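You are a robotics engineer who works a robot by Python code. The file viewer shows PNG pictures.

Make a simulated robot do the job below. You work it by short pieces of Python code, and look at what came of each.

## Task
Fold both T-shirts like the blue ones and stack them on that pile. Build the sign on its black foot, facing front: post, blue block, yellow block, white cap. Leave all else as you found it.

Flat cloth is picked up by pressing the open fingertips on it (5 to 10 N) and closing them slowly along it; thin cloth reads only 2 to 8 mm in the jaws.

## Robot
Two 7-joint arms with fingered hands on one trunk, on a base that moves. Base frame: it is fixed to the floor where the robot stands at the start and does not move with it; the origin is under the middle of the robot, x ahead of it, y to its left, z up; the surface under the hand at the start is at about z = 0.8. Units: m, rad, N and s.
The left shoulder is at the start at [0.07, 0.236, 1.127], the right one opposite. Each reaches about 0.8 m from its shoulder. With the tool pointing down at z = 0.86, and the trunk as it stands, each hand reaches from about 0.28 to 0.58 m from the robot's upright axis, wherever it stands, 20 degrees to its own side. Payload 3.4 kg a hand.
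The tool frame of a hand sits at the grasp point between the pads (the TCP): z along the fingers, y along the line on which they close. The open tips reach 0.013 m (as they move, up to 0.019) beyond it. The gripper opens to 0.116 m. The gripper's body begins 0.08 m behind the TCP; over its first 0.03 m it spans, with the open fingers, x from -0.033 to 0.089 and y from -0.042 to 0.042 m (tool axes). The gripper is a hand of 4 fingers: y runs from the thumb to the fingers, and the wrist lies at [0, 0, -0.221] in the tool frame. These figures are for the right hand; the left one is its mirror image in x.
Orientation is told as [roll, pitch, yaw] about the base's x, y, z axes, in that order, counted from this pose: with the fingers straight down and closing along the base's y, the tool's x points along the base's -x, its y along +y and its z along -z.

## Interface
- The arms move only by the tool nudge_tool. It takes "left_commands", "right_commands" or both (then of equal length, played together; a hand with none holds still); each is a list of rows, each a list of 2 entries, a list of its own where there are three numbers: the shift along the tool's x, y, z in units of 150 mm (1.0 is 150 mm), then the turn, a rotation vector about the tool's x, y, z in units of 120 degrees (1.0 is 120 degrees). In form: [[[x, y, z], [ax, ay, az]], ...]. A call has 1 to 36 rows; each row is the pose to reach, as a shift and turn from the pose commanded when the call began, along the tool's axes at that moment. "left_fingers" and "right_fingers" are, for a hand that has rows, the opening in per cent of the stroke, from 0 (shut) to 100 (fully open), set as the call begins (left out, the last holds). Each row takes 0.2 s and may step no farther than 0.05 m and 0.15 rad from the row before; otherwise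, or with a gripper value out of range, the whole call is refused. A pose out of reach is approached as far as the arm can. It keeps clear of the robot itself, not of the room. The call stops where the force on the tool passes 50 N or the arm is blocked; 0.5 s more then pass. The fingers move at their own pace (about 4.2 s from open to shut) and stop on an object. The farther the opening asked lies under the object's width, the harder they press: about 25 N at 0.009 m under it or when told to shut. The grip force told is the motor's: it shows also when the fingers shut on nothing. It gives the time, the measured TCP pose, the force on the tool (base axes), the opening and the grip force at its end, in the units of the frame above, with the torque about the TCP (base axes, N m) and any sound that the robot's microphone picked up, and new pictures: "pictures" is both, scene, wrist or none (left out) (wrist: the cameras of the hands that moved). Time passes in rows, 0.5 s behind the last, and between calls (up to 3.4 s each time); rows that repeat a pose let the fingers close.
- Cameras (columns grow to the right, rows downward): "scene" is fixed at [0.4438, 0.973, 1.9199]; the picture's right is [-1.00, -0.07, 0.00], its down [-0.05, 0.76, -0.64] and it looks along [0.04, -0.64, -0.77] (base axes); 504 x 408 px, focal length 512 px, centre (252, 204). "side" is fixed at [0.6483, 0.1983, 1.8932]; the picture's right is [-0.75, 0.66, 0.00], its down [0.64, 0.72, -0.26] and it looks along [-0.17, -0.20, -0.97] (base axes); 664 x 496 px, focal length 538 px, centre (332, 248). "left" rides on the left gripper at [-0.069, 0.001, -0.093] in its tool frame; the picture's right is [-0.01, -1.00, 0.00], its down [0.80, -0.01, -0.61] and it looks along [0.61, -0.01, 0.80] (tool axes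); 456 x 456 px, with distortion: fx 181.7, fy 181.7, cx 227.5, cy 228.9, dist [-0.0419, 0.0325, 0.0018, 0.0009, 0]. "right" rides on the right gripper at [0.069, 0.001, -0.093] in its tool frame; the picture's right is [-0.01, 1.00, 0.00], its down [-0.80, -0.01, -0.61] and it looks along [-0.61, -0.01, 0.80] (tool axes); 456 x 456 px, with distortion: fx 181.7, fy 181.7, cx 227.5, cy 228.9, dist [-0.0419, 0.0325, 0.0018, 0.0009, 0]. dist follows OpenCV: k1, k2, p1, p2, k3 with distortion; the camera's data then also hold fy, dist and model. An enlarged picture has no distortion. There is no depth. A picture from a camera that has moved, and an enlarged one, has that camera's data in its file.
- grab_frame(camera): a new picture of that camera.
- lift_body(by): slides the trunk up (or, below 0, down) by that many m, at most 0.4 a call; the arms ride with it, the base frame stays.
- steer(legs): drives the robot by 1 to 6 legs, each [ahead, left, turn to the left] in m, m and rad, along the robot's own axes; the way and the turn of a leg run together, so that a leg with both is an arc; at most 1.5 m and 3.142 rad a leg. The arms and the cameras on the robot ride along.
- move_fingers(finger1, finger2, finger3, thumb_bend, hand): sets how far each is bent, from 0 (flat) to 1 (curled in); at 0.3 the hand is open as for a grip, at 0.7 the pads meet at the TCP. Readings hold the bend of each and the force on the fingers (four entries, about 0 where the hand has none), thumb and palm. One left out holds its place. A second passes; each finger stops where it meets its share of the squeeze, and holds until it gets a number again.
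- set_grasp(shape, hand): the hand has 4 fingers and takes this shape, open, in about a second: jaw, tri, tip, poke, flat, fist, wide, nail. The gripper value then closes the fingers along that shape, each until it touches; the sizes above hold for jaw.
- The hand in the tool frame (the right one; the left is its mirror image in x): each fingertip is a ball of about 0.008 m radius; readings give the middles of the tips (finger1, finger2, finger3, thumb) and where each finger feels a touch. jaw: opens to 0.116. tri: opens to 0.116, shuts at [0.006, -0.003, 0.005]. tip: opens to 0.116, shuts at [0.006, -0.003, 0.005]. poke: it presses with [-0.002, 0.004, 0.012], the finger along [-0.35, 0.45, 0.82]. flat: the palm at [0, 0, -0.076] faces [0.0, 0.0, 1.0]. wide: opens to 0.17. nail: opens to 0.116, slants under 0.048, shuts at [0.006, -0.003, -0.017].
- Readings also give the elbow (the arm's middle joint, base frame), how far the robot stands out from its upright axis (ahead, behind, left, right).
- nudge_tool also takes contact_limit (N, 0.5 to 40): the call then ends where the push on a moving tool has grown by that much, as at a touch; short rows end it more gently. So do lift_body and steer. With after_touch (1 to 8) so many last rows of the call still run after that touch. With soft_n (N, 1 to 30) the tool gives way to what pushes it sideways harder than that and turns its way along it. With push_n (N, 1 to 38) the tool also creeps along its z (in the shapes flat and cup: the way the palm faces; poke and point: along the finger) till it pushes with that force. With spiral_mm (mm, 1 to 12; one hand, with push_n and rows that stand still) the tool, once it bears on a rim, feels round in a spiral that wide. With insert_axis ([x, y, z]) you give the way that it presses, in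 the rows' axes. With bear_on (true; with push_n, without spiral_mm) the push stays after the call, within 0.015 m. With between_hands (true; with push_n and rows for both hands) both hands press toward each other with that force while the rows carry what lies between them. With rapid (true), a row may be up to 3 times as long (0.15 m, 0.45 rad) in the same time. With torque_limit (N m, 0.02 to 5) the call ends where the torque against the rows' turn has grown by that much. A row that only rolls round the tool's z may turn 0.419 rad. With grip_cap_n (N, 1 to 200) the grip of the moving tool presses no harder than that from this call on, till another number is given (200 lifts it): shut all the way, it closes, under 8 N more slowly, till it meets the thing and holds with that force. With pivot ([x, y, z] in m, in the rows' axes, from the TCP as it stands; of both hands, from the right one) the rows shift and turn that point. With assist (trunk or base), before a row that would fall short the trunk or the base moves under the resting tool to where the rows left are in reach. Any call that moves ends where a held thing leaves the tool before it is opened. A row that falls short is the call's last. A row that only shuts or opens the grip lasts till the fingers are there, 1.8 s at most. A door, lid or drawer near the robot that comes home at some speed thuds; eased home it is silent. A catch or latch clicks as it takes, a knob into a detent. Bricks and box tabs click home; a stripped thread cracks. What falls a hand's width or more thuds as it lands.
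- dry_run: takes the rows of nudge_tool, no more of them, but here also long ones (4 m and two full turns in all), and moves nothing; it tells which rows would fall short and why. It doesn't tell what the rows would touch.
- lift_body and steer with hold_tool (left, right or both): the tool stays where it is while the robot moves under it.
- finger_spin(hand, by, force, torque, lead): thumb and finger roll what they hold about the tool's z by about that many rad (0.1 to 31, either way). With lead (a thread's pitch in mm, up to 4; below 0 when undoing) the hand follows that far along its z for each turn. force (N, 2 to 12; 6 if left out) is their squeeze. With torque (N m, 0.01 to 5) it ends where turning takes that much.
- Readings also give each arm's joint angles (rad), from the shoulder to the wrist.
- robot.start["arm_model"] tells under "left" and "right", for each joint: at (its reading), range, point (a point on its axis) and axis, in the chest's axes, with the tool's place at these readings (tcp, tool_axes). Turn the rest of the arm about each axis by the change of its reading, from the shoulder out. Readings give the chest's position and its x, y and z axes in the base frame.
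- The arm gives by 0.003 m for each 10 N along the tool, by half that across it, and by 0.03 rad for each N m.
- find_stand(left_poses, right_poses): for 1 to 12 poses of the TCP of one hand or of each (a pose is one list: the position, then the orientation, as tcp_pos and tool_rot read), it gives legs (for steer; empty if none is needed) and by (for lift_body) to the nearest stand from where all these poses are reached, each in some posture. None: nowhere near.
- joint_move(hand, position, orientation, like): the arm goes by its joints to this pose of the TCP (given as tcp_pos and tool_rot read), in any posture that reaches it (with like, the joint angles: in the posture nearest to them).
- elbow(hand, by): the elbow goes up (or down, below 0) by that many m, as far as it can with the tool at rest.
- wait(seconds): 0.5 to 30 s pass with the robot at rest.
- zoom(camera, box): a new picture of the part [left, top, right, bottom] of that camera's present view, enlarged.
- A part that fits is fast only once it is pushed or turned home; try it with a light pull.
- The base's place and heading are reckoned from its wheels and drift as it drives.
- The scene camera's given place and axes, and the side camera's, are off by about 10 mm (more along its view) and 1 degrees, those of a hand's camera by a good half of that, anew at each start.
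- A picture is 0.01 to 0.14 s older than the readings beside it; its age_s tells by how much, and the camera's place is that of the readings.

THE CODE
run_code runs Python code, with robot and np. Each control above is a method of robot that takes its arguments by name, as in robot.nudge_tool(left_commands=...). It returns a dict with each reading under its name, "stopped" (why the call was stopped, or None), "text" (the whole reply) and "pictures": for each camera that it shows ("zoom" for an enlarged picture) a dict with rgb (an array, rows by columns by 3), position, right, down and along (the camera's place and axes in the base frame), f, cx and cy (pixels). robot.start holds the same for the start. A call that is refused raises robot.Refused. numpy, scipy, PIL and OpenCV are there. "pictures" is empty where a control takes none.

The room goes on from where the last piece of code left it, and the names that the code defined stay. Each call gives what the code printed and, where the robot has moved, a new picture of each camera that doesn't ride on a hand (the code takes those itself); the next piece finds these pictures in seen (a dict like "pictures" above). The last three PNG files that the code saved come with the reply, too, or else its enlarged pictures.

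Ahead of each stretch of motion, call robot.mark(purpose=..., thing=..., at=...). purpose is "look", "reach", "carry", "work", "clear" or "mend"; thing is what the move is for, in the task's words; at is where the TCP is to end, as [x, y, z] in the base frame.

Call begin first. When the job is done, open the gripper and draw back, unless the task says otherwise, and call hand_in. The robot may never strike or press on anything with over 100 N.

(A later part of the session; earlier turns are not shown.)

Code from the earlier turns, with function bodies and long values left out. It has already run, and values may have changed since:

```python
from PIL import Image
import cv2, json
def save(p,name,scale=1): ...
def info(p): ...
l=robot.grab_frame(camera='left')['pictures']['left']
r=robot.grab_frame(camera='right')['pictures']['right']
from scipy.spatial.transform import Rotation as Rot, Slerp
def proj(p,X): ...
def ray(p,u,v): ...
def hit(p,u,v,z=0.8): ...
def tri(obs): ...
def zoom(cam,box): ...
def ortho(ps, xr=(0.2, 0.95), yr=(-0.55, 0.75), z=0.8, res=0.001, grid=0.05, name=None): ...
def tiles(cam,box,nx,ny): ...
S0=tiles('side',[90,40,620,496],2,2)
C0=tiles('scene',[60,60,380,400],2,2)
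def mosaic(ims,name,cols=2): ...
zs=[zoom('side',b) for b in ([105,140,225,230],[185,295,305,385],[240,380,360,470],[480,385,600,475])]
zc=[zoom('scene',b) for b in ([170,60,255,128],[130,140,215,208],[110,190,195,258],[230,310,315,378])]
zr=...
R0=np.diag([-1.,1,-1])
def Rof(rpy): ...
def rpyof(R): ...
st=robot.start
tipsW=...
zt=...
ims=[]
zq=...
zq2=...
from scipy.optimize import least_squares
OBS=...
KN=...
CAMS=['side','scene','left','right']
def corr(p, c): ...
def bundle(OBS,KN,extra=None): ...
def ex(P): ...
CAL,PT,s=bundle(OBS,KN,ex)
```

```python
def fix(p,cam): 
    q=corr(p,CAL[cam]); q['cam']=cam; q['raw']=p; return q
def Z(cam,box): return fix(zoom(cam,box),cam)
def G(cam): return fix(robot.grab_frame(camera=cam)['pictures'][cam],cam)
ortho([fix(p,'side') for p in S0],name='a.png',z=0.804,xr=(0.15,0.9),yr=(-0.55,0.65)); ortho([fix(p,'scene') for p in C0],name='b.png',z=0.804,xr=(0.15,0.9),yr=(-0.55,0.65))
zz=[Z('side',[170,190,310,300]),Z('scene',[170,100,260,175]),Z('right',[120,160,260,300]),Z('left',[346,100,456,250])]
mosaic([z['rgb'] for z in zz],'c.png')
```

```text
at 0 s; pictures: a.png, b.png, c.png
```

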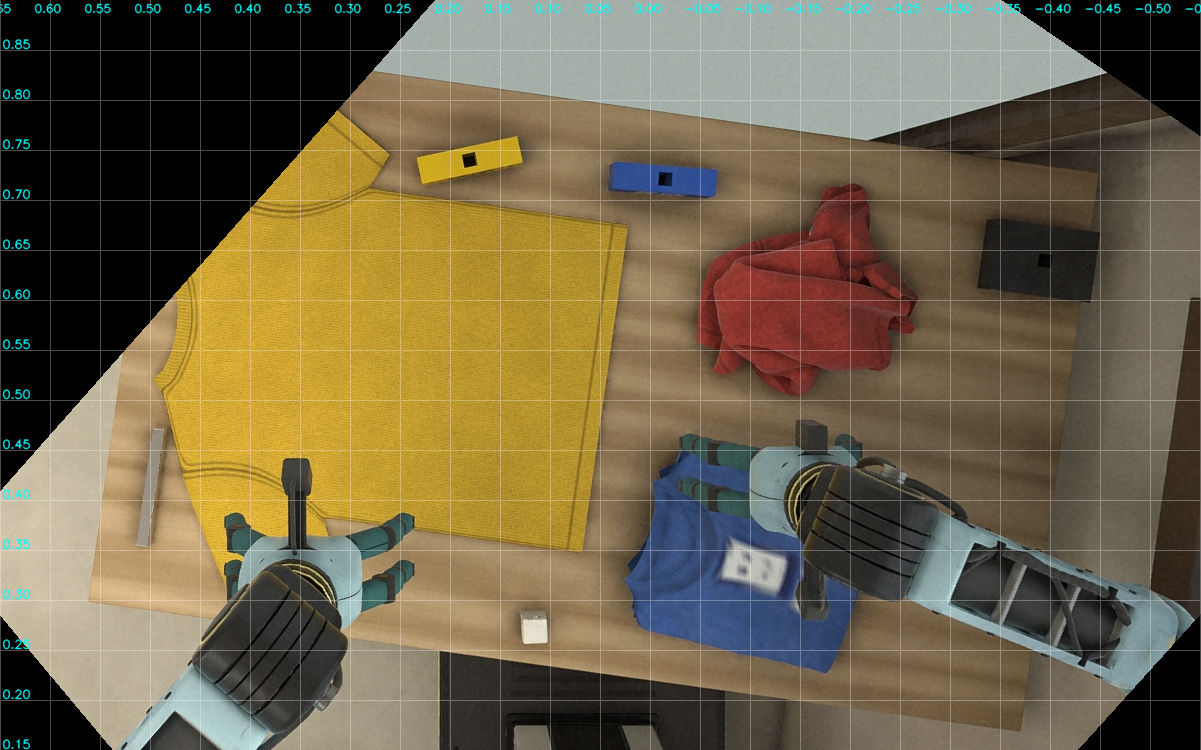

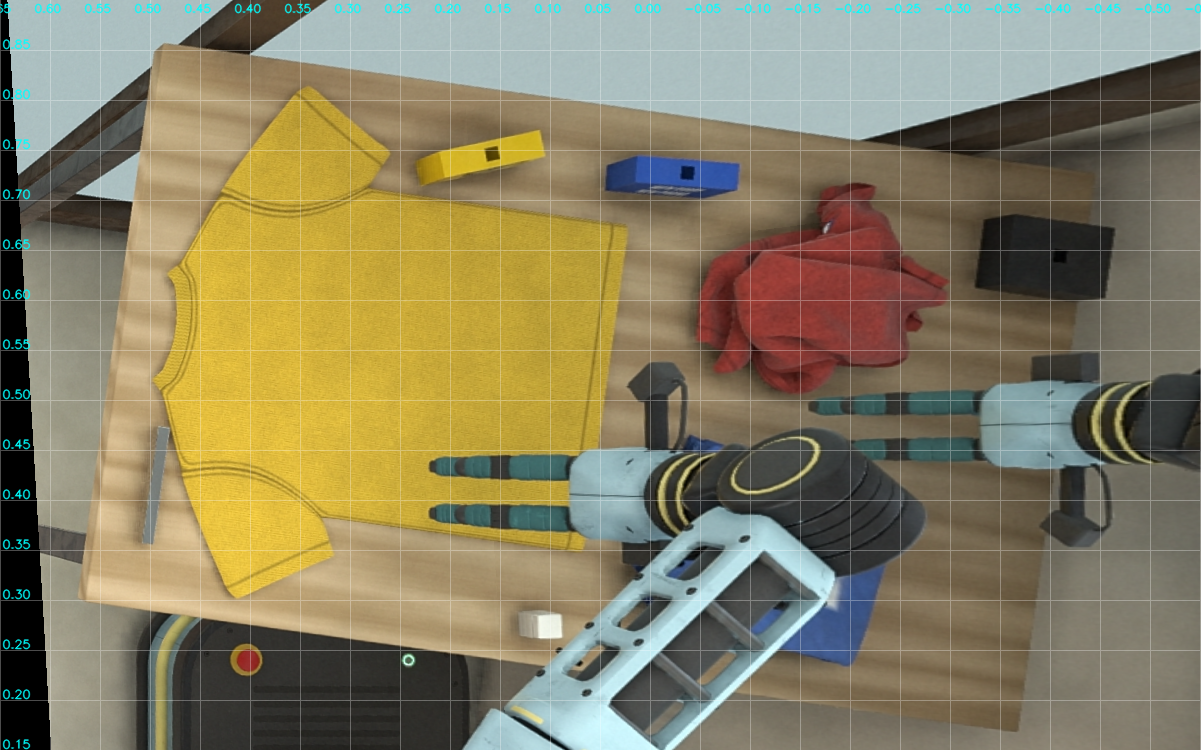

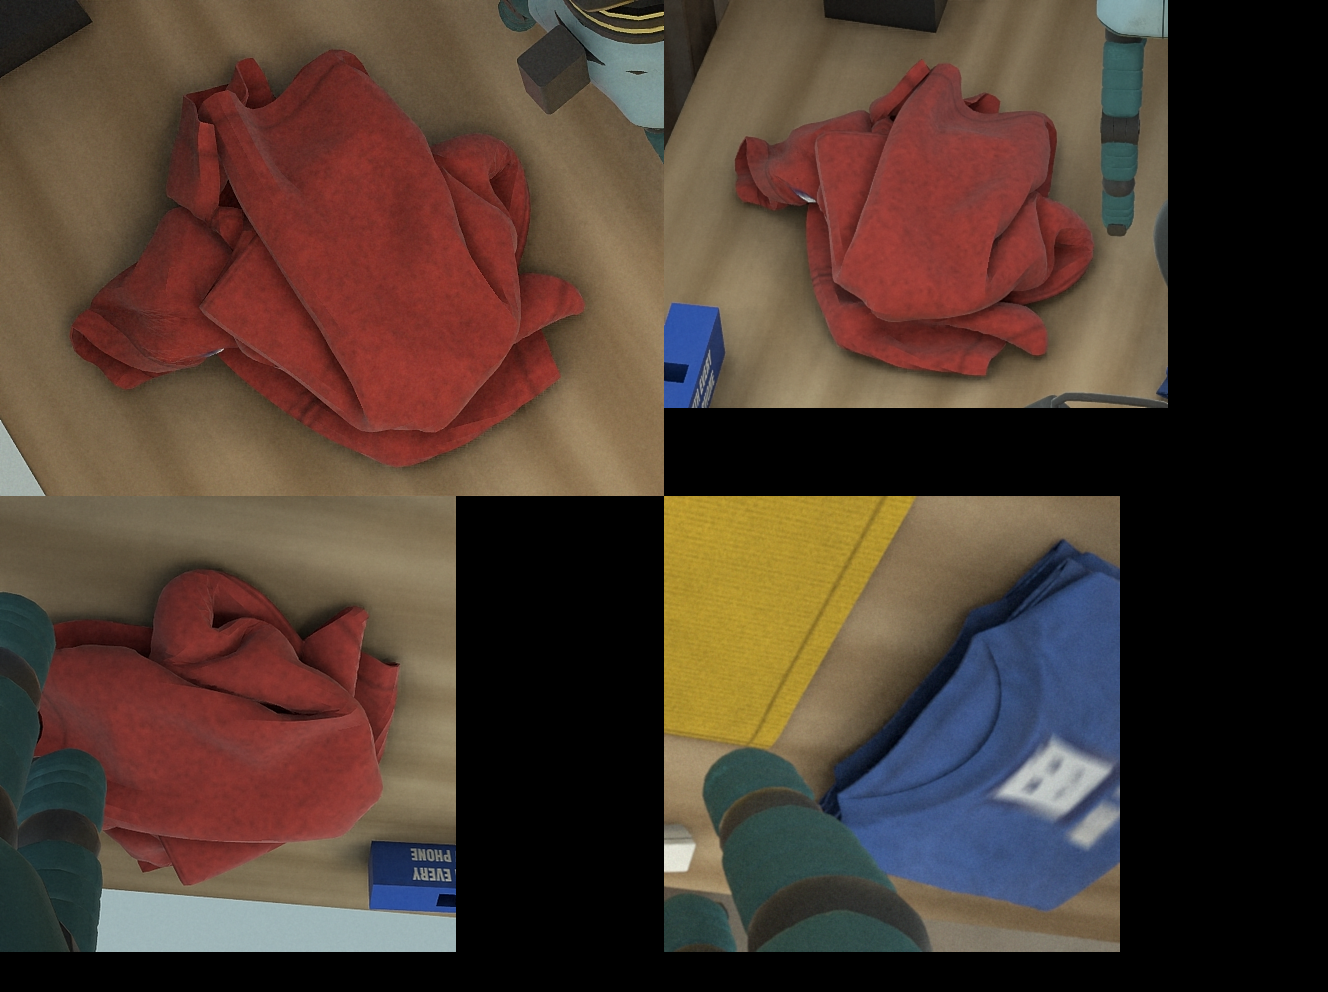

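```python
za=Z('scene',[270,0,504,200]); zb=Z('scene',[260,200,504,408]); zc2=Z('side',[380,0,664,260]); zd=Z('left',[0,150,456,400])
mosaic([za['rgb'],zb['rgb']],'a.png'); mosaic([zc2['rgb'],zd['rgb']],'b.png')
save(Z('right',[40,0,360,170]),'c.png',2)
```

```text
at 0 s; pictures: a.png, b.png, c.png
```

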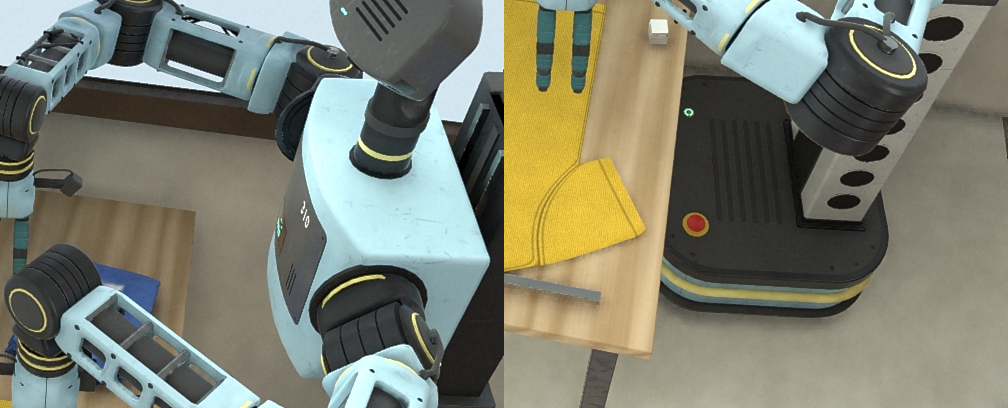

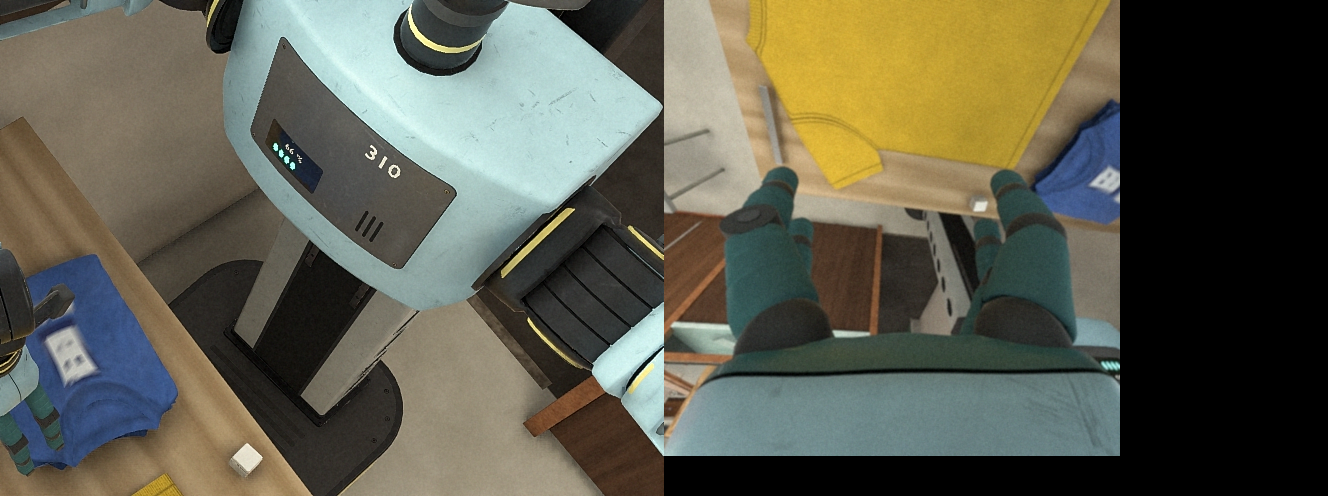

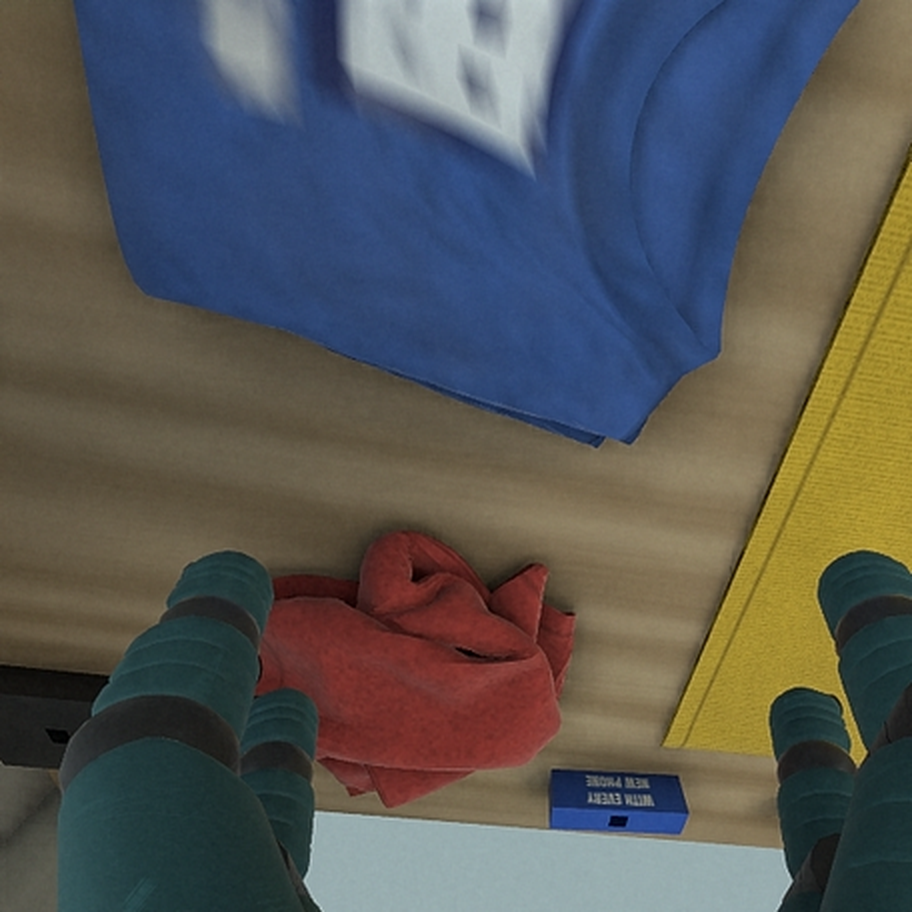

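```python
sc=G('scene')
print('base edge',[np.round(hit(zb,u-504,v,0.02),3) for u,v in [(670,298),(700,311),(822,317),(870,300),(888,250)]])
print('leg top',[np.round(hit(fix(zq[3],'scene'),u-664,v-496,z),3) for z in (0.7,0.65) for u,v in [(793,725),(874,740)]])
# leg edges: vertical lines -> intersect
for e in ([(793,725),(760,903)],[(874,740),(832,903)]):
    p=fix(zq[3],'scene')
    for z in (0.75,0.7,0.65,0.6,0.5): print(z,[np.round(hit(p,u-664,v-496,z),3)[:2] for u,v in e])
TH=np.arctan2(-(0.298-0.17),(0.564+0.372)); print(np.degrees(TH))
a=PT['hem_f']-PT['hem_n']; print(np.degrees(np.arctan2(a[1],a[0])),np.linalg.norm(a))
a=PT['t_fr']-hit(fix(S0[0],'side'),0,0)
print('table', hit(sc,83,332),hit(sc,323,378),hit(sc,352,103),hit(sc,189,82))
AM=robot.start['arm_model']
def fk(h,q):
    m=AM[h]; R=np.eye(3); t=np.zeros(3); pts=[];axs=[]
    for i in range(7):
        p=R@np.array(m['point'][i])+t; a=R@np.array(m['axis'][i]); a/=np.linalg.norm(a); pts.append(p); axs.append(a)
        Ri=Rot.from_rotvec(a*(q[i]-m['at'][i])).as_matrix(); R=Ri@R; t=Ri@(t-p)+p
    return R@np.array(m['tcp'])+t, R@np.array(m['tool_axes']).T, np.array(pts),np.array(axs)
for h in ('left','right'):
    p,R,pts,_=fk(h,st[h+'_joint angles']); print(p+st['chest position'],np.round(R,3), np.linalg.norm(pts[3]-pts[1]),np.linalg.norm(pts[5]-pts[3]))
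d=robot.dry_run(left_commands=[[[0,0,0.5],[0,0,0]]]); print(d)
```

```text
base edge [array([0.155, 0.168, 0.02 ]), array([0.098, 0.191, 0.02 ]), array([-0.14 ,  0.189,  0.02 ]), array([-0.24 ,  0.148,  0.02 ]), array([-0.295,  0.039,  0.02 ])]
leg top [array([0.359, 0.527, 0.7  ]), array([0.326, 0.531, 0.7  ]), array([0.355, 0.508, 0.65 ]), array([0.321, 0.513, 0.65 ])]
0.75 [array([0.362, 0.545]), array([0.374, 0.613])]
0.7 [array([0.359, 0.527]), array([0.371, 0.598])]
0.65 [array([0.355, 0.508]), array([0.368, 0.582])]
0.6 [array([0.351, 0.49 ]), array([0.365, 0.567])]
0.5 [array([0.344, 0.454]), array([0.359, 0.536])]
0.75 [array([0.331, 0.549]), array([0.347, 0.612])]
0.7 [array([0.326, 0.531]), array([0.343, 0.596])]
0.65 [array([0.321, 0.513]), array([0.339, 0.581])]
0.6 [array([0.316, 0.495]), array([0.334, 0.565])]
0.5 [array([0.306, 0.458]), array([0.326, 0.534])]
-7.787017954632448
-8.07325639486548 0.32996967035210556
table [0.8517514  0.48467947 0.8       ] [0.29683143 0.55973838 0.8       ] [ 0.16978596 -0.37440195  0.8       ] [ 0.72616858 -0.44538758  0.8       ]
[0.41478414 0.30229176 1.04690939] [[-1.     0.001  0.001]
 [ 0.001  1.     0.001]
 [-0.001  0.001 -1.   ]] 0.27499829169377865 0.3048332497547629
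[ 0.4668179  -0.06879832  0.97832241] [[-1.    -0.002  0.004]
 [-0.002  1.    -0.   ]
 [-0.004 -0.    -1.   ]] 0.27507550392427355 0.3048504228290174
{'stopped': None, 'text': 'every row is in reach\nleft fingertips at the last pose, as now bent (base frame): [[0.435, 0.368, 0.965], [0.397, 0.368, 0.965], [0.397, 0.236, 0.965], [0.435, 0.236, 0.965]]', 'every row is in reach': '', 'left fingertips at the last pose, as now bent (base frame)': [[0.435, 0.368, 0.965], [0.397, 0.368, 0.965], [0.397, 0.236, 0.965], [0.435, 0.236, 0.965]], 'pictures': {}}
at 0 s; pictures: scene, side
```

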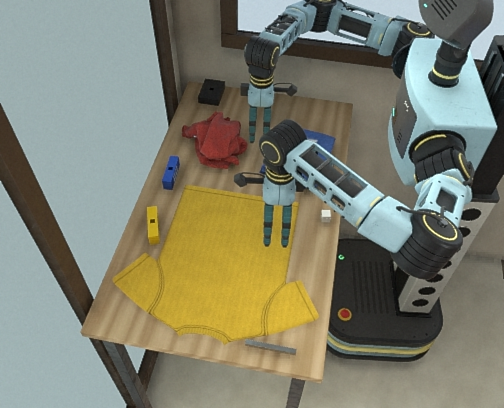

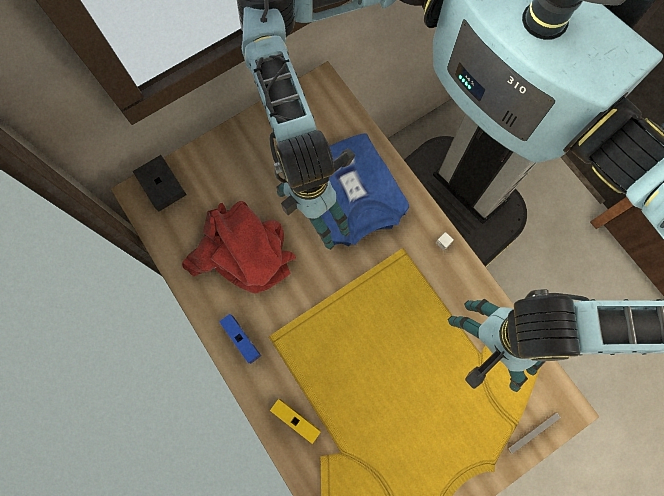

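```python
TH=np.radians(-7.8); TO=np.array([0.234,0.0945,0.0]); RT=Rot.from_euler('z',TH).as_matrix()
def W(u,v,z=0.8): return TO+RT@np.array([u,v,z])
def T(p): return RT.T@(np.asarray(p,float)-TO)
def orthoT(ps,ur=(-0.05,0.6),vr=(-0.52,0.52),z=0.804,res=0.0008,grid=0.05,name=None,marks=None):
    qs=[]
    for p in (ps if isinstance(ps,list) else [ps]):
        q=dict(p); q['position']=T(p['position'])
        for k in ('right','down','along'): q[k]=RT.T@np.array(p[k])
        qs.append(q)
    return ortho(qs,xr=ur,yr=vr,z=z,res=res,grid=grid,name=name)
def RTool(yaw=0,tilt=0,tdir=0):
    # yaw (deg) in table axes; then lean so that fingers point toward azimuth tdir (deg, table axes) by tilt deg
    R=Rot.from_euler('z',np.radians(yaw)).as_matrix()@R0
    d=np.array([np.cos(np.radians(tdir)),np.sin(np.radians(tdir)),0]); ax=np.cross([0,0,-1.],d)
    return RT@Rot.from_rotvec(ax*np.radians(tilt)).as_matrix()@R
for n in PT: print(n,np.round(T(PT[n]),3))
orthoT([fix(p,'scene') for p in C0],name='a.png')
def pose6(p,R): return [float(x) for x in list(p)+list(rpyof(R))]
for yl,yr in [(90,-90),(-90,90),(90,90),(-90,-90)]:
    Lp=[pose6(W(.07,.295,.81),RTool(yl)),pose6(W(.314,.295,.83),RTool(yl,25,180)),pose6(W(.494,.295,.81),RTool(yl)),pose6(W(.25,.295,.83),RTool(yl,35,0))]
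    Rp=[pose6(W(.14,.02,.81),RTool(yr)),pose6(W(.244,.02,.83),RTool(yr,25,180)),pose6(W(.424,.02,.81),RTool(yr)),pose6(W(.32,.02,.83),RTool(yr,35,0))]
    print(yl,yr,robot.find_stand(left_poses=Lp,right_poses=Rp)['text'])
```

```text
f_fr [ 0.501 -0.467  0.825]
f_nr [ 0.432 -0.466  0.826]
f_nlb [ 0.432 -0.368  0.8  ]
f_flb [ 0.502 -0.368  0.8  ]
f_hole [ 0.467 -0.418  0.825]
t_fr [ 0.562 -0.471  0.8  ]
b_fr [ 0.51  -0.085  0.835]
b_nr [ 0.484 -0.086  0.835]
b_fl [0.504 0.014 0.835]
b_nlb [0.479 0.013 0.8  ]
b_hole [ 0.495 -0.036  0.835]
hem_f [ 0.447 -0.011  0.802]
hem_n [ 0.117 -0.009  0.805]
y_fr [0.516 0.112 0.836]
y_nr [0.492 0.104 0.836]
y_fl [0.482 0.206 0.836]
y_nl [0.458 0.197 0.835]
y_hole [0.487 0.155 0.836]
p_fr [0.183 0.419 0.812]
p_fl [0.182 0.43  0.811]
p_nr [0.066 0.42  0.813]
p_nl [0.066 0.431 0.813]
cap [0.039 0.029 0.824]
pit_n [0.114 0.251 0.802]
sl_n1 [0.079 0.236 0.805]
sl_n2 [0.023 0.326 0.805]
t_nl [-0.     0.474  0.8  ]
90 -90 legs: [[0.225, 0.0, 0.0]]
by: 0.1
-90 90 legs: [[0.225, 0.0, 0.0]]
by: 0.1
90 90 legs: [[0.225, 0.0, 0.0]]
by: 0.1
-90 -90 legs: [[0.225, 0.0, 0.0]]
by: 0.1
at 0 s; pictures: scene, side, a.png
```

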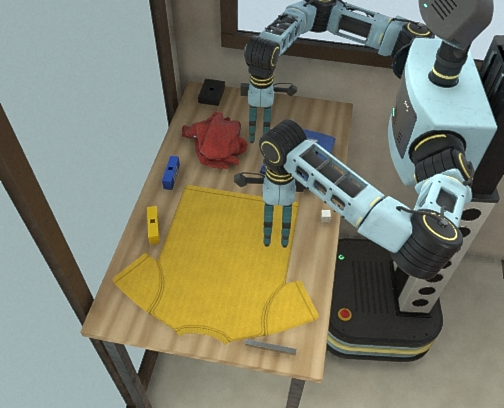

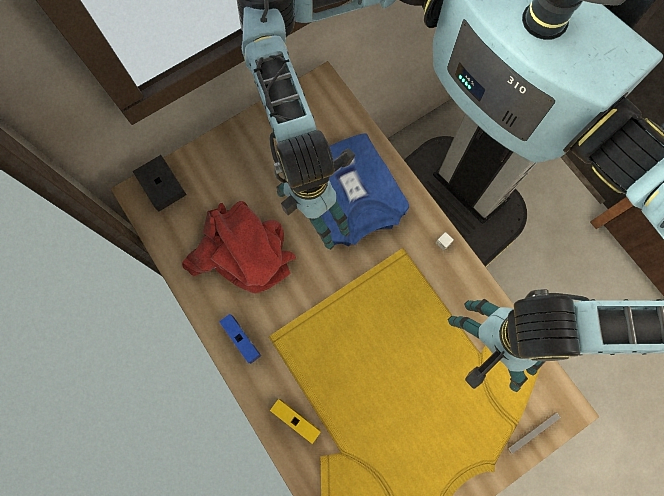

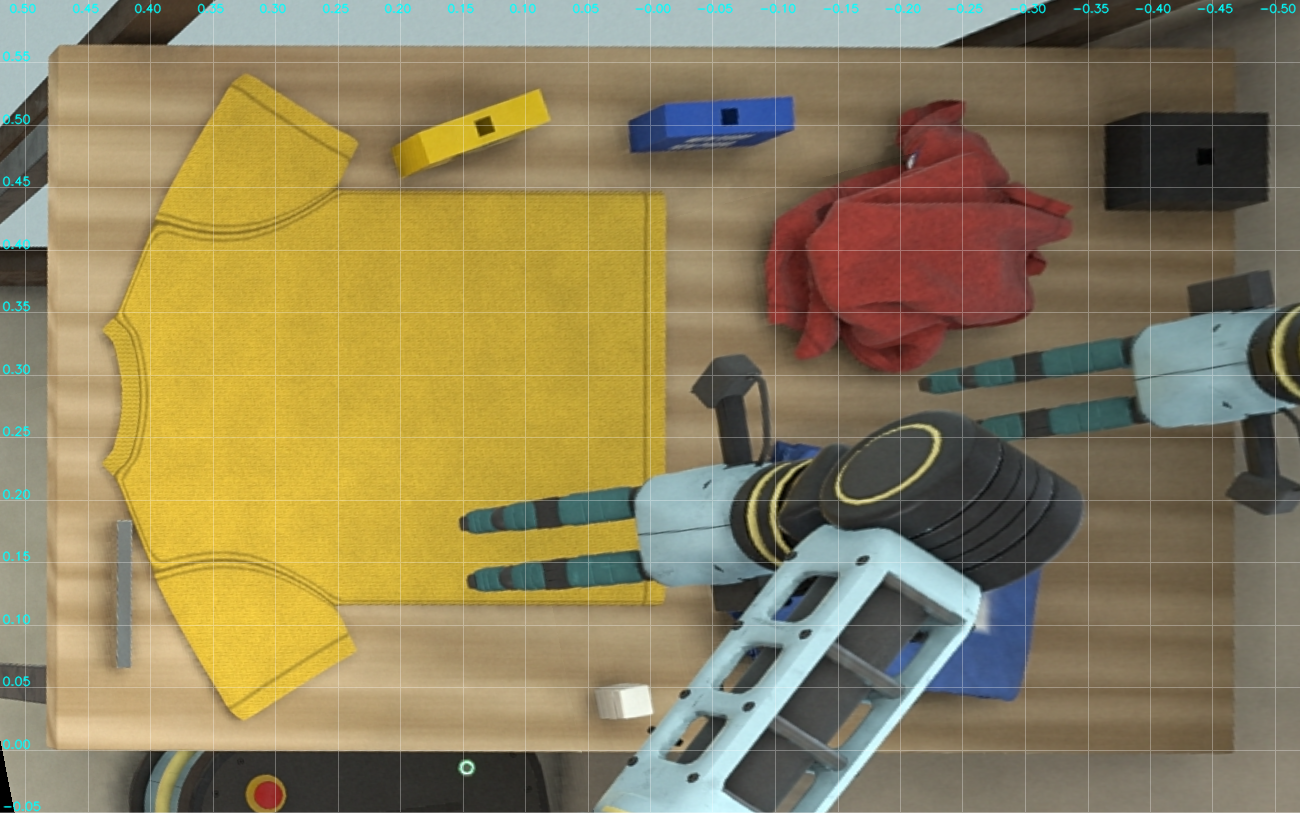

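```python
ST=dict(robot.start)
ODO=np.eye(4)  # true world = ODO * told frame
def upd(r):
    global ST
    for k,v in r.items():
        if k not in ('pictures',): ST[k]=v
    return r
def cur(h):
    p=np.array(ST[h+'_tcp_pos']); R=Rof(ST[h+'_tool_rot'])
    return ODO[:3,:3]@p+ODO[:3,3], ODO[:3,:3]@R
def torow(p0,Ra,p,R):
    return [[float(x) for x in Ra.T@(p-p0)/0.15],[float(x) for x in Rot.from_matrix(Ra.T@R).as_rotvec()/np.radians(120)]]
def Bmat(x,y,th,z=0):
    M=np.eye(4); M[:3,:3]=Rot.from_euler('z',th).as_matrix(); M[:3,3]=[x,y,z]; return M
def baseT():
    x,y,th=ST['robot x, y, heading']; M=ODO@Bmat(x,y,th); return np.round(T(M[:3,3])[:2],4), round(np.degrees(np.arctan2(M[1,0],M[0,0])-TH),2), ST['chest position'][2]
def dry(L=None,Rr=None,stand=None,short=True):
    M=np.eye(4)
    if stand is not None:
        u,v,hd,cz=stand; p=W(u,v,0); x,y,th=ST['robot x, y, heading']
        M=ODO@Bmat(x,y,th,ST['chest position'][2])@np.linalg.inv(Bmat(p[0],p[1],TH+np.radians(hd),cz))
    kw={}
    for h,ps in (('left',L),('right',Rr)):
        if ps:
            p0,Ra=cur(h); kw[h+'_commands']=[torow(p0,Ra,M[:3,:3]@p+M[:3,3],M[:3,:3]@R) for p,R in ps]
    try: t=robot.dry_run(**kw)['text']
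    except robot.Refused as e: return 'REFUSED '+str(e)
    return '\n'.join(x for x in t.split('\n') if 'fingertips' not in x)
for su,cz in [(-0.17,1.127),(-0.14,1.127),(-0.14,1.2),(-0.12,1.127)]:
  for yl,yr in [(90,-90),(-90,90)]:
    L=[(W(.07,.295,.9),RTool(yl)),(W(.07,.295,.81),RTool(yl)),(W(.19,.295,.92),RTool(yl,10,180)),(W(.314,.295,.83),RTool(yl,25,180)),(W(.40,.295,.9),RTool(yl)),(W(.494,.295,.81),RTool(yl)),(W(.37,.295,.92),RTool(yl,15,0)),(W(.25,.295,.83),RTool(yl,35,0))]
    Rr=[(W(.14,.02,.9),RTool(yr)),(W(.14,.02,.81),RTool(yr)),(W(.19,.02,.86),RTool(yr,10,180)),(W(.244,.02,.83),RTool(yr,25,180)),(W(.35,.02,.9),RTool(yr)),(W(.424,.02,.81),RTool(yr)),(W(.37,.02,.86),RTool(yr,15,0)),(W(.32,.02,.83),RTool(yr,35,0))]
    print('==',su,cz,yl,yr); print(dry(L,Rr,(su,0.12,0,cz)))
```

```text
== -0.17 1.127 90 -90
left hand would fall short: row 1, 2, 3, 6 (row 1: joint 4 at its end (1 is at the shoulder); short by 0.088 m and 0.524 rad; another posture of the arm reaches the last pose; with assist the robot looks for a place from which the rows are in reach)
== -0.17 1.127 -90 90
left hand would fall short: row 1, 2, 3, 6 (row 1: joint 4 at its end (1 is at the shoulder); short by 0.088 m and 0.506 rad; another posture of the arm reaches the last pose; with assist the robot looks for a place from which the rows are in reach)
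== -0.14 1.127 90 -90
left hand would fall short: row 1, 2, 3 (row 1: joint 4 at its end (1 is at the shoulder); short by 0.12 m and 0.663 rad; the last pose is in reach with the trunk moved by 0.05 m; with assist the robot looks for a place from which the rows are in reach)
== -0.14 1.127 -90 90
left hand would fall short: row 1, 2, 3 (row 1: joint 4 at its end (1 is at the shoulder); short by 0.12 m and 0.663 rad; the last pose is in reach with the trunk moved by 0.05 m; with assist the robot looks for a place from which the rows are in reach)
== -0.14 1.2 90 -90
left hand would fall short: row 1, 2, 3, 6 (row 1: joint 4 at its end (1 is at the shoulder); short by 0.147 m and 0.716 rad; another posture of the arm reaches the last pose; with assist the robot looks for a place from which the rows are in reach)
== -0.14 1.2 -90 90
left hand would fall short: row 1, 2, 3, 6 (row 1: joint 4 at its end (1 is at the shoulder); short by 0.146 m and 0.698 rad; another posture of the arm reaches the last pose; with assist the robot looks for a place from which the rows are in reach)
== -0.12 1.127 90 -90
left hand would fall short: row 1, 2, 3, 8 (row 1: joint 4 at its end (1 is at the shoulder); short by 0.139 m and 0.733 rad; the last pose is in reach with the trunk moved by 0.05 m; with assist the robot looks for a place from which the rows are in reach)
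== -0.12 1.127 -90 90
left hand would fall short: row 1, 2, 3, 8 (row 1: joint 4 at its end (1 is at the shoulder); short by 0.139 m and 0.733 rad; the last pose is in reach with the trunk moved by 0.05 m; with assist the robot looks for a place from which the rows are in reach)
at 0 s; pictures: scene, side
```

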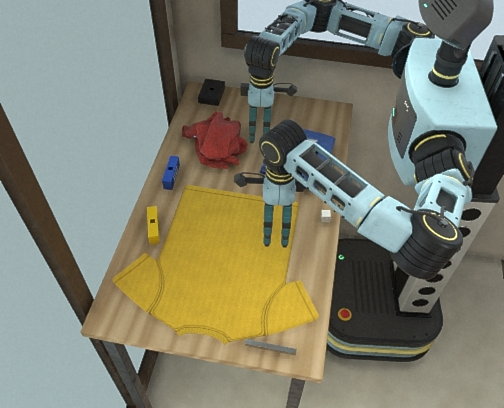

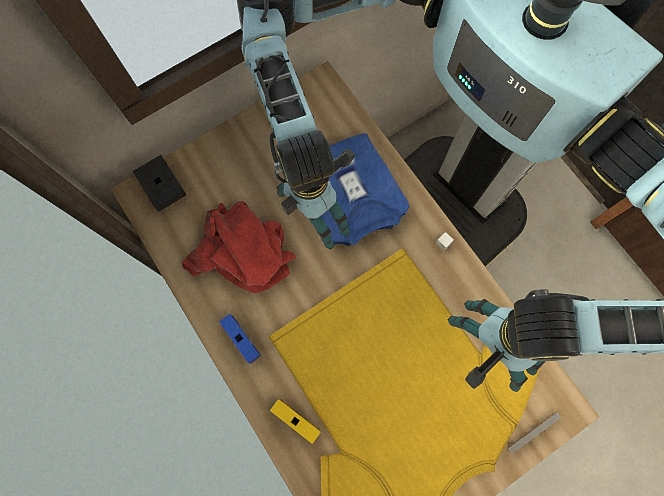

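```python
print(baseT())
for tl in (0,15,25):
  for yl,yr in [(90,-90),(-90,90),(90,90),(-90,-90)]:
    L=[(W(.07,.295,.9),RTool(yl)),(W(.07,.295,.81),RTool(yl)),(W(.19,.295,.92),RTool(yl,tl/2,180)),(W(.314,.295,.83),RTool(yl,tl,180))]
    Rr=[(W(.14,.02,.9),RTool(yr)),(W(.14,.02,.81),RTool(yr)),(W(.19,.02,.86),RTool(yr,tl/2,180)),(W(.244,.02,.83),RTool(yr,tl,180))]
    print('==',tl,yl,yr, dry(L,Rr))
for su,sv,cz in [(-0.12,0.1,1.127),(-0.13,0.1,1.08),(-0.13,0.05,1.08),(-0.15,0.12,1.05)]:
  for yl,yr in [(90,-90),(-90,90)]:
    L=[(W(.49,.295,.87),RTool(yl)),(W(.494,.295,.81),RTool(yl)),(W(.37,.295,.92),RTool(yl,15,0)),(W(.25,.295,.83),RTool(yl,25,0))]
    Rr=[(W(.42,.02,.87),RTool(yr)),(W(.424,.02,.81),RTool(yr)),(W(.37,.02,.86),RTool(yr,15,0)),(W(.32,.02,.83),RTool(yr,35,0))]
    print('==',su,sv,cz,yl,yr,dry(L,Rr,(su,sv,0,cz)))
```

```text
(array([-0.2178, -0.1245]), np.float64(7.86), 1.1267)
== 0 90 -90 every row is in reach
== 0 -90 90 every row is in reach
== 0 90 90 every row is in reach
== 0 -90 -90 every row is in reach
== 15 90 -90 left hand would fall short: row 4 (row 4: the arm is stretched; short by 0.004 m and 0.0 rad; the last pose is in reach with the trunk moved by -0.05 m; with assist the robot looks for a place from which the rows are in reach)
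== 15 -90 90 left hand would fall short: row 4 (row 4: joint 7 at its end (1 is at the shoulder); short by 0.047 m and 0.035 rad; the last pose is in reach with the trunk moved by -0.05 m; with assist the robot looks for a place from which the rows are in reach)
== 15 90 90 left hand would fall short: row 4 (row 4: the arm is stretched; short by 0.004 m and 0.0 rad; the last pose is in reach with the trunk moved by -0.05 m; with assist the robot looks for a place from which the rows are in reach)
== 15 -90 -90 left hand would fall short: row 4 (row 4: joint 7 at its end (1 is at the shoulder); short by 0.047 m and 0.035 rad; the last pose is in reach with the trunk moved by -0.05 m; with assist the robot looks for a place from which the rows are in reach)
== 25 90 -90 left hand would fall short: row 4 (row 4: the arm is stretched; short by 0.036 m and 0.052 rad; no clear posture reaches the last pose from here; it does with the base 0.1 m ahead and 0.0 to the left; it does with the tool turned by [-0.07, -0.524, 0.0] rad about the base axes; with assist the robot looks for a place from which the rows are in reach)
right hand would fall short: row 4 (row 4: joint 2 at its end (1 is at the shoulder); short by 0.011 m and 0.035 rad; no clear posture reaches the last pose from here; it does with the base 0.1 m ahead and 0.0 to the left; it does with the tool turned by [0.14, -0.209, -0.07] rad about the base axes; with assist the robot looks for a place from which the rows are in reach)
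== 25 -90 90 left hand would fall short: row 4 (row 4: joint 7 at its end (1 is at the shoulder); short by 0.074 m and 0.122 rad; no clear posture reaches the last pose from here; it does with the base 0.1 m ahead and 0.0 to the left; it does with the tool turned by [0.279, -0.419, -0.157] rad about the base axes; with assist the robot looks for a place from which the rows are in reach)
right hand would fall short: row 4 (row 4: the arm would meet the robot's body; short by 0.011 m and 0.035 rad; no clear posture reaches the last pose from here; it does with the base 0.1 m ahead and 0.0 to the left; it does with the tool turned by [0.14, -0.209, -0.07] rad about the base axes; with assist the robot looks for a place from which the rows are in reach)
== 25 90 90 left hand would fall short: row 4 (row 4: the arm is stretched; short by 0.036 m and 0.052 rad; no clear posture reaches the last pose from here; it does with the base 0.1 m ahead and 0.0 to the left; it does with the tool turned by [-0.07, -0.524, 0.0] rad about the base axes; with assist the robot looks for a place from which the rows are in reach)
right hand would fall short: row 4 (row 4: the arm would meet the robot's body; short by 0.011 m and 0.035 rad; no clear posture reaches the last pose from here; it does with the base 0.1 m ahead and 0.0 to the left; it does with the tool turned by [0.14, -0.209, -0.07] rad about the base axes; with assist the robot looks for a place from which the rows are in reach)
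== 25 -90 -90 left hand would fall short: row 4 (row 4: joint 7 at its end (1 is at the shoulder); short by 0.074 m and 0.122 rad; no clear posture reaches the last pose from here; it does with the base 0.1 m ahead and 0.0 to the left; it does with the tool turned by [0.279, -0.419, -0.157] rad about the base axes; with assist the robot looks for a place from which the rows are in reach)
right hand would fall short: row 4 (row 4: joint 2 at its end (1 is at the shoulder); short by 0.011 m and 0.035 rad; no clear posture reaches the last pose from here; it does with the base 0.1 m ahead and 0.0 to the left; it does with the tool turned by [0.14, -0.209, -0.07] rad about the base axes; with assist the robot looks for a place from which the rows are in reach)
== -0.12 0.1 1.127 90 -90 left hand would fall short: row 4 (row 4: joint 4 at its end (1 is at the shoulder); short by 0.005 m and 0.0 rad; the last pose is in reach with the trunk moved by 0.05 m; with assist the robot looks for a place from which the rows are in reach)
== -0.12 0.1 1.127 -90 90 left hand would fall short: row 4 (row 4: joint 4 at its end (1 is at the shoulder); short by 0.005 m and 0.0 rad; the last pose is in reach with the trunk moved by 0.05 m; with assist the robot looks for a place from which the rows are in reach)
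== -0.13 0.1 1.08 90 -90 left hand would fall short: row 4 (row 4: joint 4 at its end (1 is at the shoulder); short by 0.01 m and 0.017 rad; the last pose is in reach with the trunk moved by 0.05 m; with assist the robot looks for a place from which the rows are in reach)
== -0.13 0.1 1.08 -90 90 left hand would fall short: row 4 (row 4: joint 4 at its end (1 is at the shoulder); short by 0.01 m and 0.017 rad; the last pose is in reach with the trunk moved by 0.05 m; with assist the robot looks for a place from which the rows are in reach)
== -0.13 0.05 1.08 90 -90 left hand would fall short: row 4 (row 4: joint 4 at its end (1 is at the shoulder); short by 0.014 m and 0.017 rad; the last pose is in reach with the trunk moved by 0.05 m; with assist the robot looks for a place from which the rows are in reach)
== -0.13 0.05 1.08 -90 90 left hand would fall short: row 4 (row 4: joint 4 at its end (1 is at the shoulder); short by 0.014 m and 0.017 rad; the last pose is in reach with the trunk moved by 0.05 m; with assist the robot looks for a place from which the rows are in reach)
== -0.15 0.12 1.05 90 -90 every row is in reach
== -0.15 0.12 1.05 -90 90 every row is in reach
at 0 s; pictures: scene, side
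```

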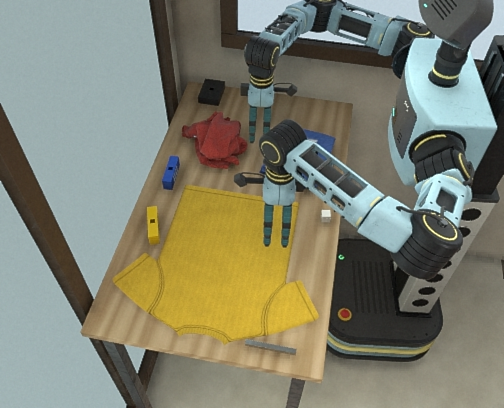

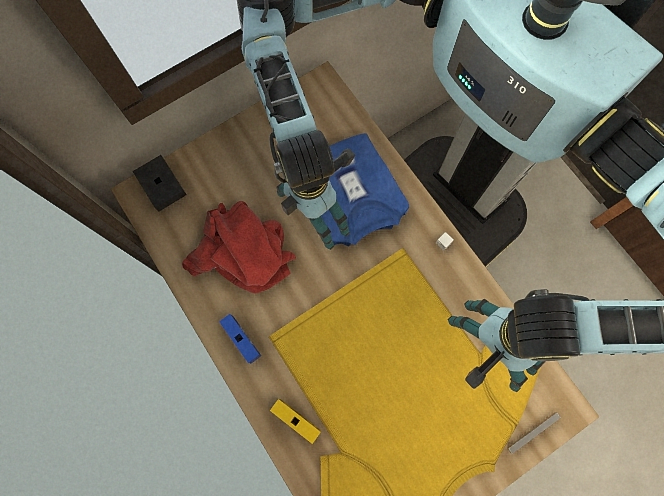

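```python
from scipy.interpolate import PchipInterpolator, CubicSpline
from scipy.spatial.transform import RotationSpline
def path(start,wps,ts=None):
    P=np.array([start[0]]+[w[0] for w in wps]); Rs=Rot.from_matrix([start[1]]+[w[1] for w in wps])
    if ts is None: ts=np.arange(len(P))
    fp=PchipInterpolator(ts,P) if len(P)>2 else (lambda t: P[0]+np.outer((t-ts[0])/(ts[1]-ts[0]),P[1]-P[0]))
    fr=Slerp(ts,Rs)
    return fp,fr
def plan(L=None,Rr=None,step=0.04,astep=0.13,ease=True,nmin=1,start=None):
    H={h:w for h,w in (('left',L),('right',Rr)) if w}
    S={h:(start[h] if start else cur(h)) for h in H}
    n=len(next(iter(H.values()))); seg=np.zeros(n)
    for h,w in H.items():
        a=[S[h]]+list(w)
        for i in range(n):
            seg[i]=max(seg[i],np.linalg.norm(a[i+1][0]-a[i][0])/step,Rot.from_matrix(a[i][1].T@a[i+1][1]).magnitude()/astep,1e-3)
    ts=np.r_[0,np.cumsum(seg)]
    F={h:path(S[h],H[h],ts) for h in H}
    tt=np.linspace(0,ts[-1],600); c=np.zeros(599)
    for h in H:
        P=F[h][0](tt); Q=F[h][1](tt)
        c=np.maximum(c,np.maximum(np.linalg.norm(np.diff(P,axis=0),axis=1)/step,(Q[:-1].inv()*Q[1:]).magnitude()/astep))
    c=np.r_[0,np.cumsum(c+1e-9)]; tot=c[-1]
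    if ease and tot>1.5:
        N=max(nmin,int(np.ceil(tot+1.3))); w=np.ones(N); w[0]=0.55; w[-1]=0.4
        if N>4: w[-2]=0.8
    else: N=max(nmin,int(np.ceil(tot))); w=np.ones(N)
    s=np.cumsum(w)/w.sum()*tot; t=np.clip(np.interp(s,c,tt),0,ts[-1])
    return {h:list(zip(F[h][0](t),F[h][1](t).as_matrix())) for h in H}
def status(r=None):
    if r is not None and r.get('stopped'): print('STOPPED:',r['stopped'])
    for h in ('left','right'):
        p,R=cur(h); Rt=RT.T@R
        print(h,'T',np.round(T(p),4),'z-ax',np.round(Rt[:,2],2),'y-ax',np.round(Rt[:,1],2),'F',np.round(RT.T@np.array(ST[h+'_wrist_force']),1),'gap',ST[h+'_finger_gap'],'grip',ST[h+'_grip_force'],'q',np.round(ST[h+'_joint angles'],2).tolist())
    if r is not None:
        known=('left_','right_','time_s','trunk','robot x','stands','chest','stopped','text','pictures')
        for k in r:
            if not k.startswith(known): print('  ',k,':',r[k])
    print('t',ST['time_s'],'base',baseT())
def pct(g): return float(np.clip(g/0.116*100,0,100))
def run(PL,gl=None,gr=None,hold=0,quiet=False,**kw):
    N=len(next(iter(PL.values()))); k=0; r=None
    for h in PL: PL[h]=PL[h]+[PL[h][-1]]*hold
    N+=hold; nch=int(np.ceil(N/36)); sz=int(np.ceil(N/nch))
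    base={h:cur(h) for h in PL}
    while k<N:
        a=dict(kw)
        for h in PL: a[h+'_commands']=[torow(*base[h],p,R) for p,R in PL[h][k:k+sz]]
        if k==0:
            if gl is not None: a['left_fingers']=pct(gl)
            if gr is not None: a['right_fingers']=pct(gr)
        r=upd(robot.nudge_tool(**a)); base={h:PL[h][min(k+sz,N)-1] for h in PL}; k+=sz
        if r.get('stopped'): break
    if not quiet: status(r)
    return r
def check(PL):
    N=len(next(iter(PL.values()))); idx=np.unique(np.linspace(0,N-1,min(N,36)).round().astype(int))
    return dry([PL['left'][i] for i in idx] if 'left' in PL else None,[PL['right'][i] for i in idx] if 'right' in PL else None)
def go(L=None,Rr=None,gl=None,gr=None,step=0.04,astep=0.13,hold=0,nmin=1,force=False,**kw):
    PL=plan(L,Rr,step,astep,nmin=nmin); t=check(PL)
    if 'every row is in reach' not in t and not force: print('NOT RUN:',t); raise RuntimeError('reach')
    return run(PL,gl,gr,hold,**kw)
def mark(purpose,thing,at): robot.mark(purpose=purpose,thing=thing,at=[float(x) for x in np.linalg.inv(ODO)[:3]@np.r_[at,1]])
def look(name='a.png',ur=(-0.05,0.6),vr=(-0.52,0.52),z=0.804,res=0.0008,cam='side'):
    ps=[fix(p,cam) for p in (tiles('side',[90,40,620,496],2,2) if cam=='side' else tiles('scene',[60,60,380,400],2,2))]
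    orthoT(ps,ur,vr,z,res,name=name); return ps
def ZW(cam,X,half=0.08):
    g=G(cam); u,v=proj(g,X); d=np.linalg.norm(X-g['position']); hh=half/d*g['f']; H,Wd=g['rgb'].shape[:2]; hw=hh*Wd/H
    u=np.clip(u,hw,Wd-hw); v=np.clip(v,hh,H-hh)
    return Z(cam,[float(max(0,u-hw)),float(max(0,v-hh)),float(min(Wd,u+hw)),float(min(H,v+hh))])
pl=W(.078,.298,.83); pr=W(.147,.022,.83)
mark('reach','yellow T-shirt: near sleeve and hem corner',pl)
r=go([(W(.09,.28,.90),RTool(105)),(pl,RTool(122))],[(W(.16,-.01,.90),RTool(75)),(pr,RTool(90))],gl=0.036,gr=0.033)
mosaic([G('left')['rgb'],G('right')['rgb'],Z('left',[148,130,308,290])['rgb'],Z('right',[148,130,308,290])['rgb']],'a.png')
print(ST['left_fingertips'],ST['right_fingertips'])
```

```text
left T [0.0769 0.2973 0.831 ] z-ax [ 0.  0. -1.] y-ax [-0.85 -0.53 -0.  ] F [-0.4 -0.1 -0.4] gap 0.0344 grip 0.1 q [2.0, 1.64, -2.24, 2.18, -1.74, 1.39, 0.98]
right T [0.146  0.0213 0.8307] z-ax [ 0.    0.01 -1.  ] y-ax [-1. -0. -0.] F [ 0.  -0.1  0.6] gap 0.0315 grip 0.0 q [1.43, 0.0, -1.66, 1.52, 1.43, -1.47, -1.47]
   left joints allow a turn about the tool's z of : [3.84, -1.92]
   right joints allow a turn about the tool's z of : [4.538, -1.396]
t 4.8 base (array([-0.2178, -0.1245]), np.float64(7.86), 1.1274)
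[[-0.0188, 0.026, 0.0046], [0.0186, 0.0255, 0.0051], [0.0185, -0.0256, 0.0056], [-0.0193, -0.0263, 0.0047]] [[0.0193, 0.0242, 0.0046], [-0.0187, 0.0244, 0.0044], [-0.019, -0.024, 0.0056], [0.019, -0.0235, 0.0049]]
at 5 s; pictures: scene, side, a.png
```

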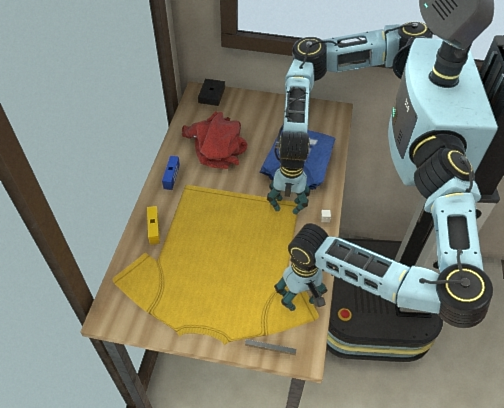

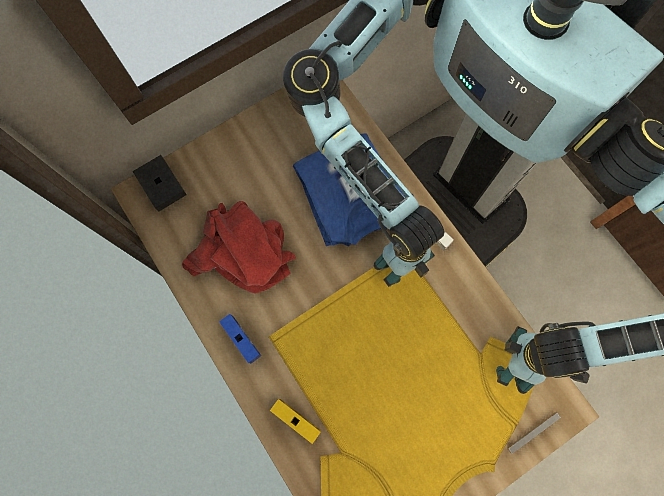

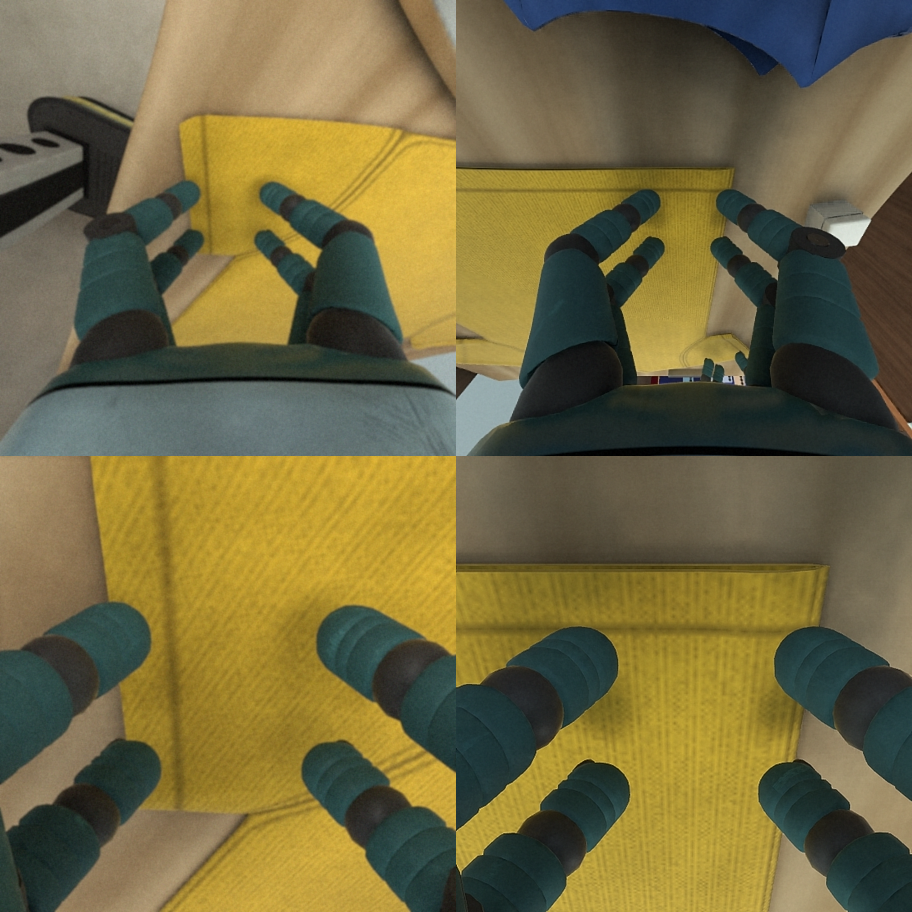

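```python
def shifted(h,du=0,dv=0,dz=0):
    p,R=cur(h); return (p+RT@np.array([du,dv,dz]),R)
def handpics(name='a.png',box=(148,130,308,290)):
    mosaic([G('left')['rgb'],G('right')['rgb'],Z('left',list(box))['rgb'],Z('right',list(box))['rgb']],name)
mark('work','yellow T-shirt: pinch near sleeve and hem corner',W(.078,.298,.815))
PL={h:[shifted(h,dz=-0.008),shifted(h,dz=-0.013)] for h in ('left','right')}
r=run(PL,hold=3,push_n=7)
print(r['text'])
handpics()
```

```text
left T [0.0769 0.2966 0.8148] z-ax [ 0.  0. -1.] y-ax [-0.85 -0.53  0.  ] F [-1.  -0.2  8.6] gap 0.0361 grip 0.1 q [1.96, 1.61, -2.26, 2.15, -1.76, 1.33, 0.99]
right T [0.146  0.0206 0.8148] z-ax [ 0.  0. -1.] y-ax [-1. -0. -0.] F [1.4 1.2 8.5] gap 0.0328 grip 0.1 q [1.4, -0.01, -1.69, 1.5, 1.4, -1.44, -1.47]
   left joints allow a turn about the tool's z of : [3.84, -1.92]
   right joints allow a turn about the tool's z of : [4.887, -1.396]
t 6.3 base (array([-0.2178, -0.1245]), np.float64(7.86), 1.1274)
time_s: 6.3
left_tcp_pos: [0.3504, 0.3779, 0.8148]
left_tool_rot: [0.0, 0.0, 1.991]
left_wrist_force: [-1.0, -0.1, 8.6]
left_mean force: [-0.73, 1.22, 7.76]
left_wrist_torque: [-0.12, 0.11, 0.01]
left_finger_gap: 0.0361
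left_grip_force: 0.1
left_shape: jaw
left_bend: [0.58, 0.58, 0.58, 0.58]
left_finger forces: [0.1, 0.0, 0.0, 0.0, 0.0, 0.0]
left_fingertips: [[-0.0188, 0.026, 0.0046], [0.0186, 0.0255, 0.0051], [0.0191, -0.0258, 0.0044], [-0.0193, -0.0263, 0.0047]]
left_joint angles: [1.962, 1.614, -2.262, 2.152, -1.756, 1.328, 0.986]
left_elbow: [0.086, 0.51, 1.114]
right_tcp_pos: [0.3814, 0.0951, 0.8148]
right_tool_rot: [-0.005, -0.003, 1.435]
right_wrist_force: [1.5, 1.0, 8.5]
right_mean force: [1.34, 0.39, 7.64]
right_wrist_torque: [-0.06, -0.15, 0.05]
right_finger_gap: 0.0328
right_grip_force: 0.1
right_shape: jaw
right_bend: [0.59, 0.59, 0.59, 0.59]
right_finger forces: [0.1, 0.1, 0.0, 0.1, 0.1, 0.0]
right_fingertips: [[0.0193, 0.0242, 0.0046], [-0.0187, 0.0244, 0.0044], [-0.0191, -0.026, 0.0055], [0.0194, -0.0256, 0.0056]]
right_joint angles: [1.403, -0.007, -1.686, 1.503, 1.403, -1.445, -1.473]
right_elbow: [0.339, -0.206, 1.079]
left joints allow a turn about the tool's z of: [3.84, -1.92]
right joints allow a turn about the tool's z of: [4.887, -1.396]
trunk travel left (down, up): [-0.633, 0.307]
robot x, y, heading: [0.0013, 0.0007, 0.001]
stands out: [0.45, 0.26, 0.58, 0.29]
chest position: [0.0011, 0.0011, 1.1274]
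chest axes: [[1.0, 0.0, -0.0009], [0.0, 1.0, -0.0009], [0.0009, 0.0009, 1.0]]
at 6 s; pictures: scene, side, a.png
```

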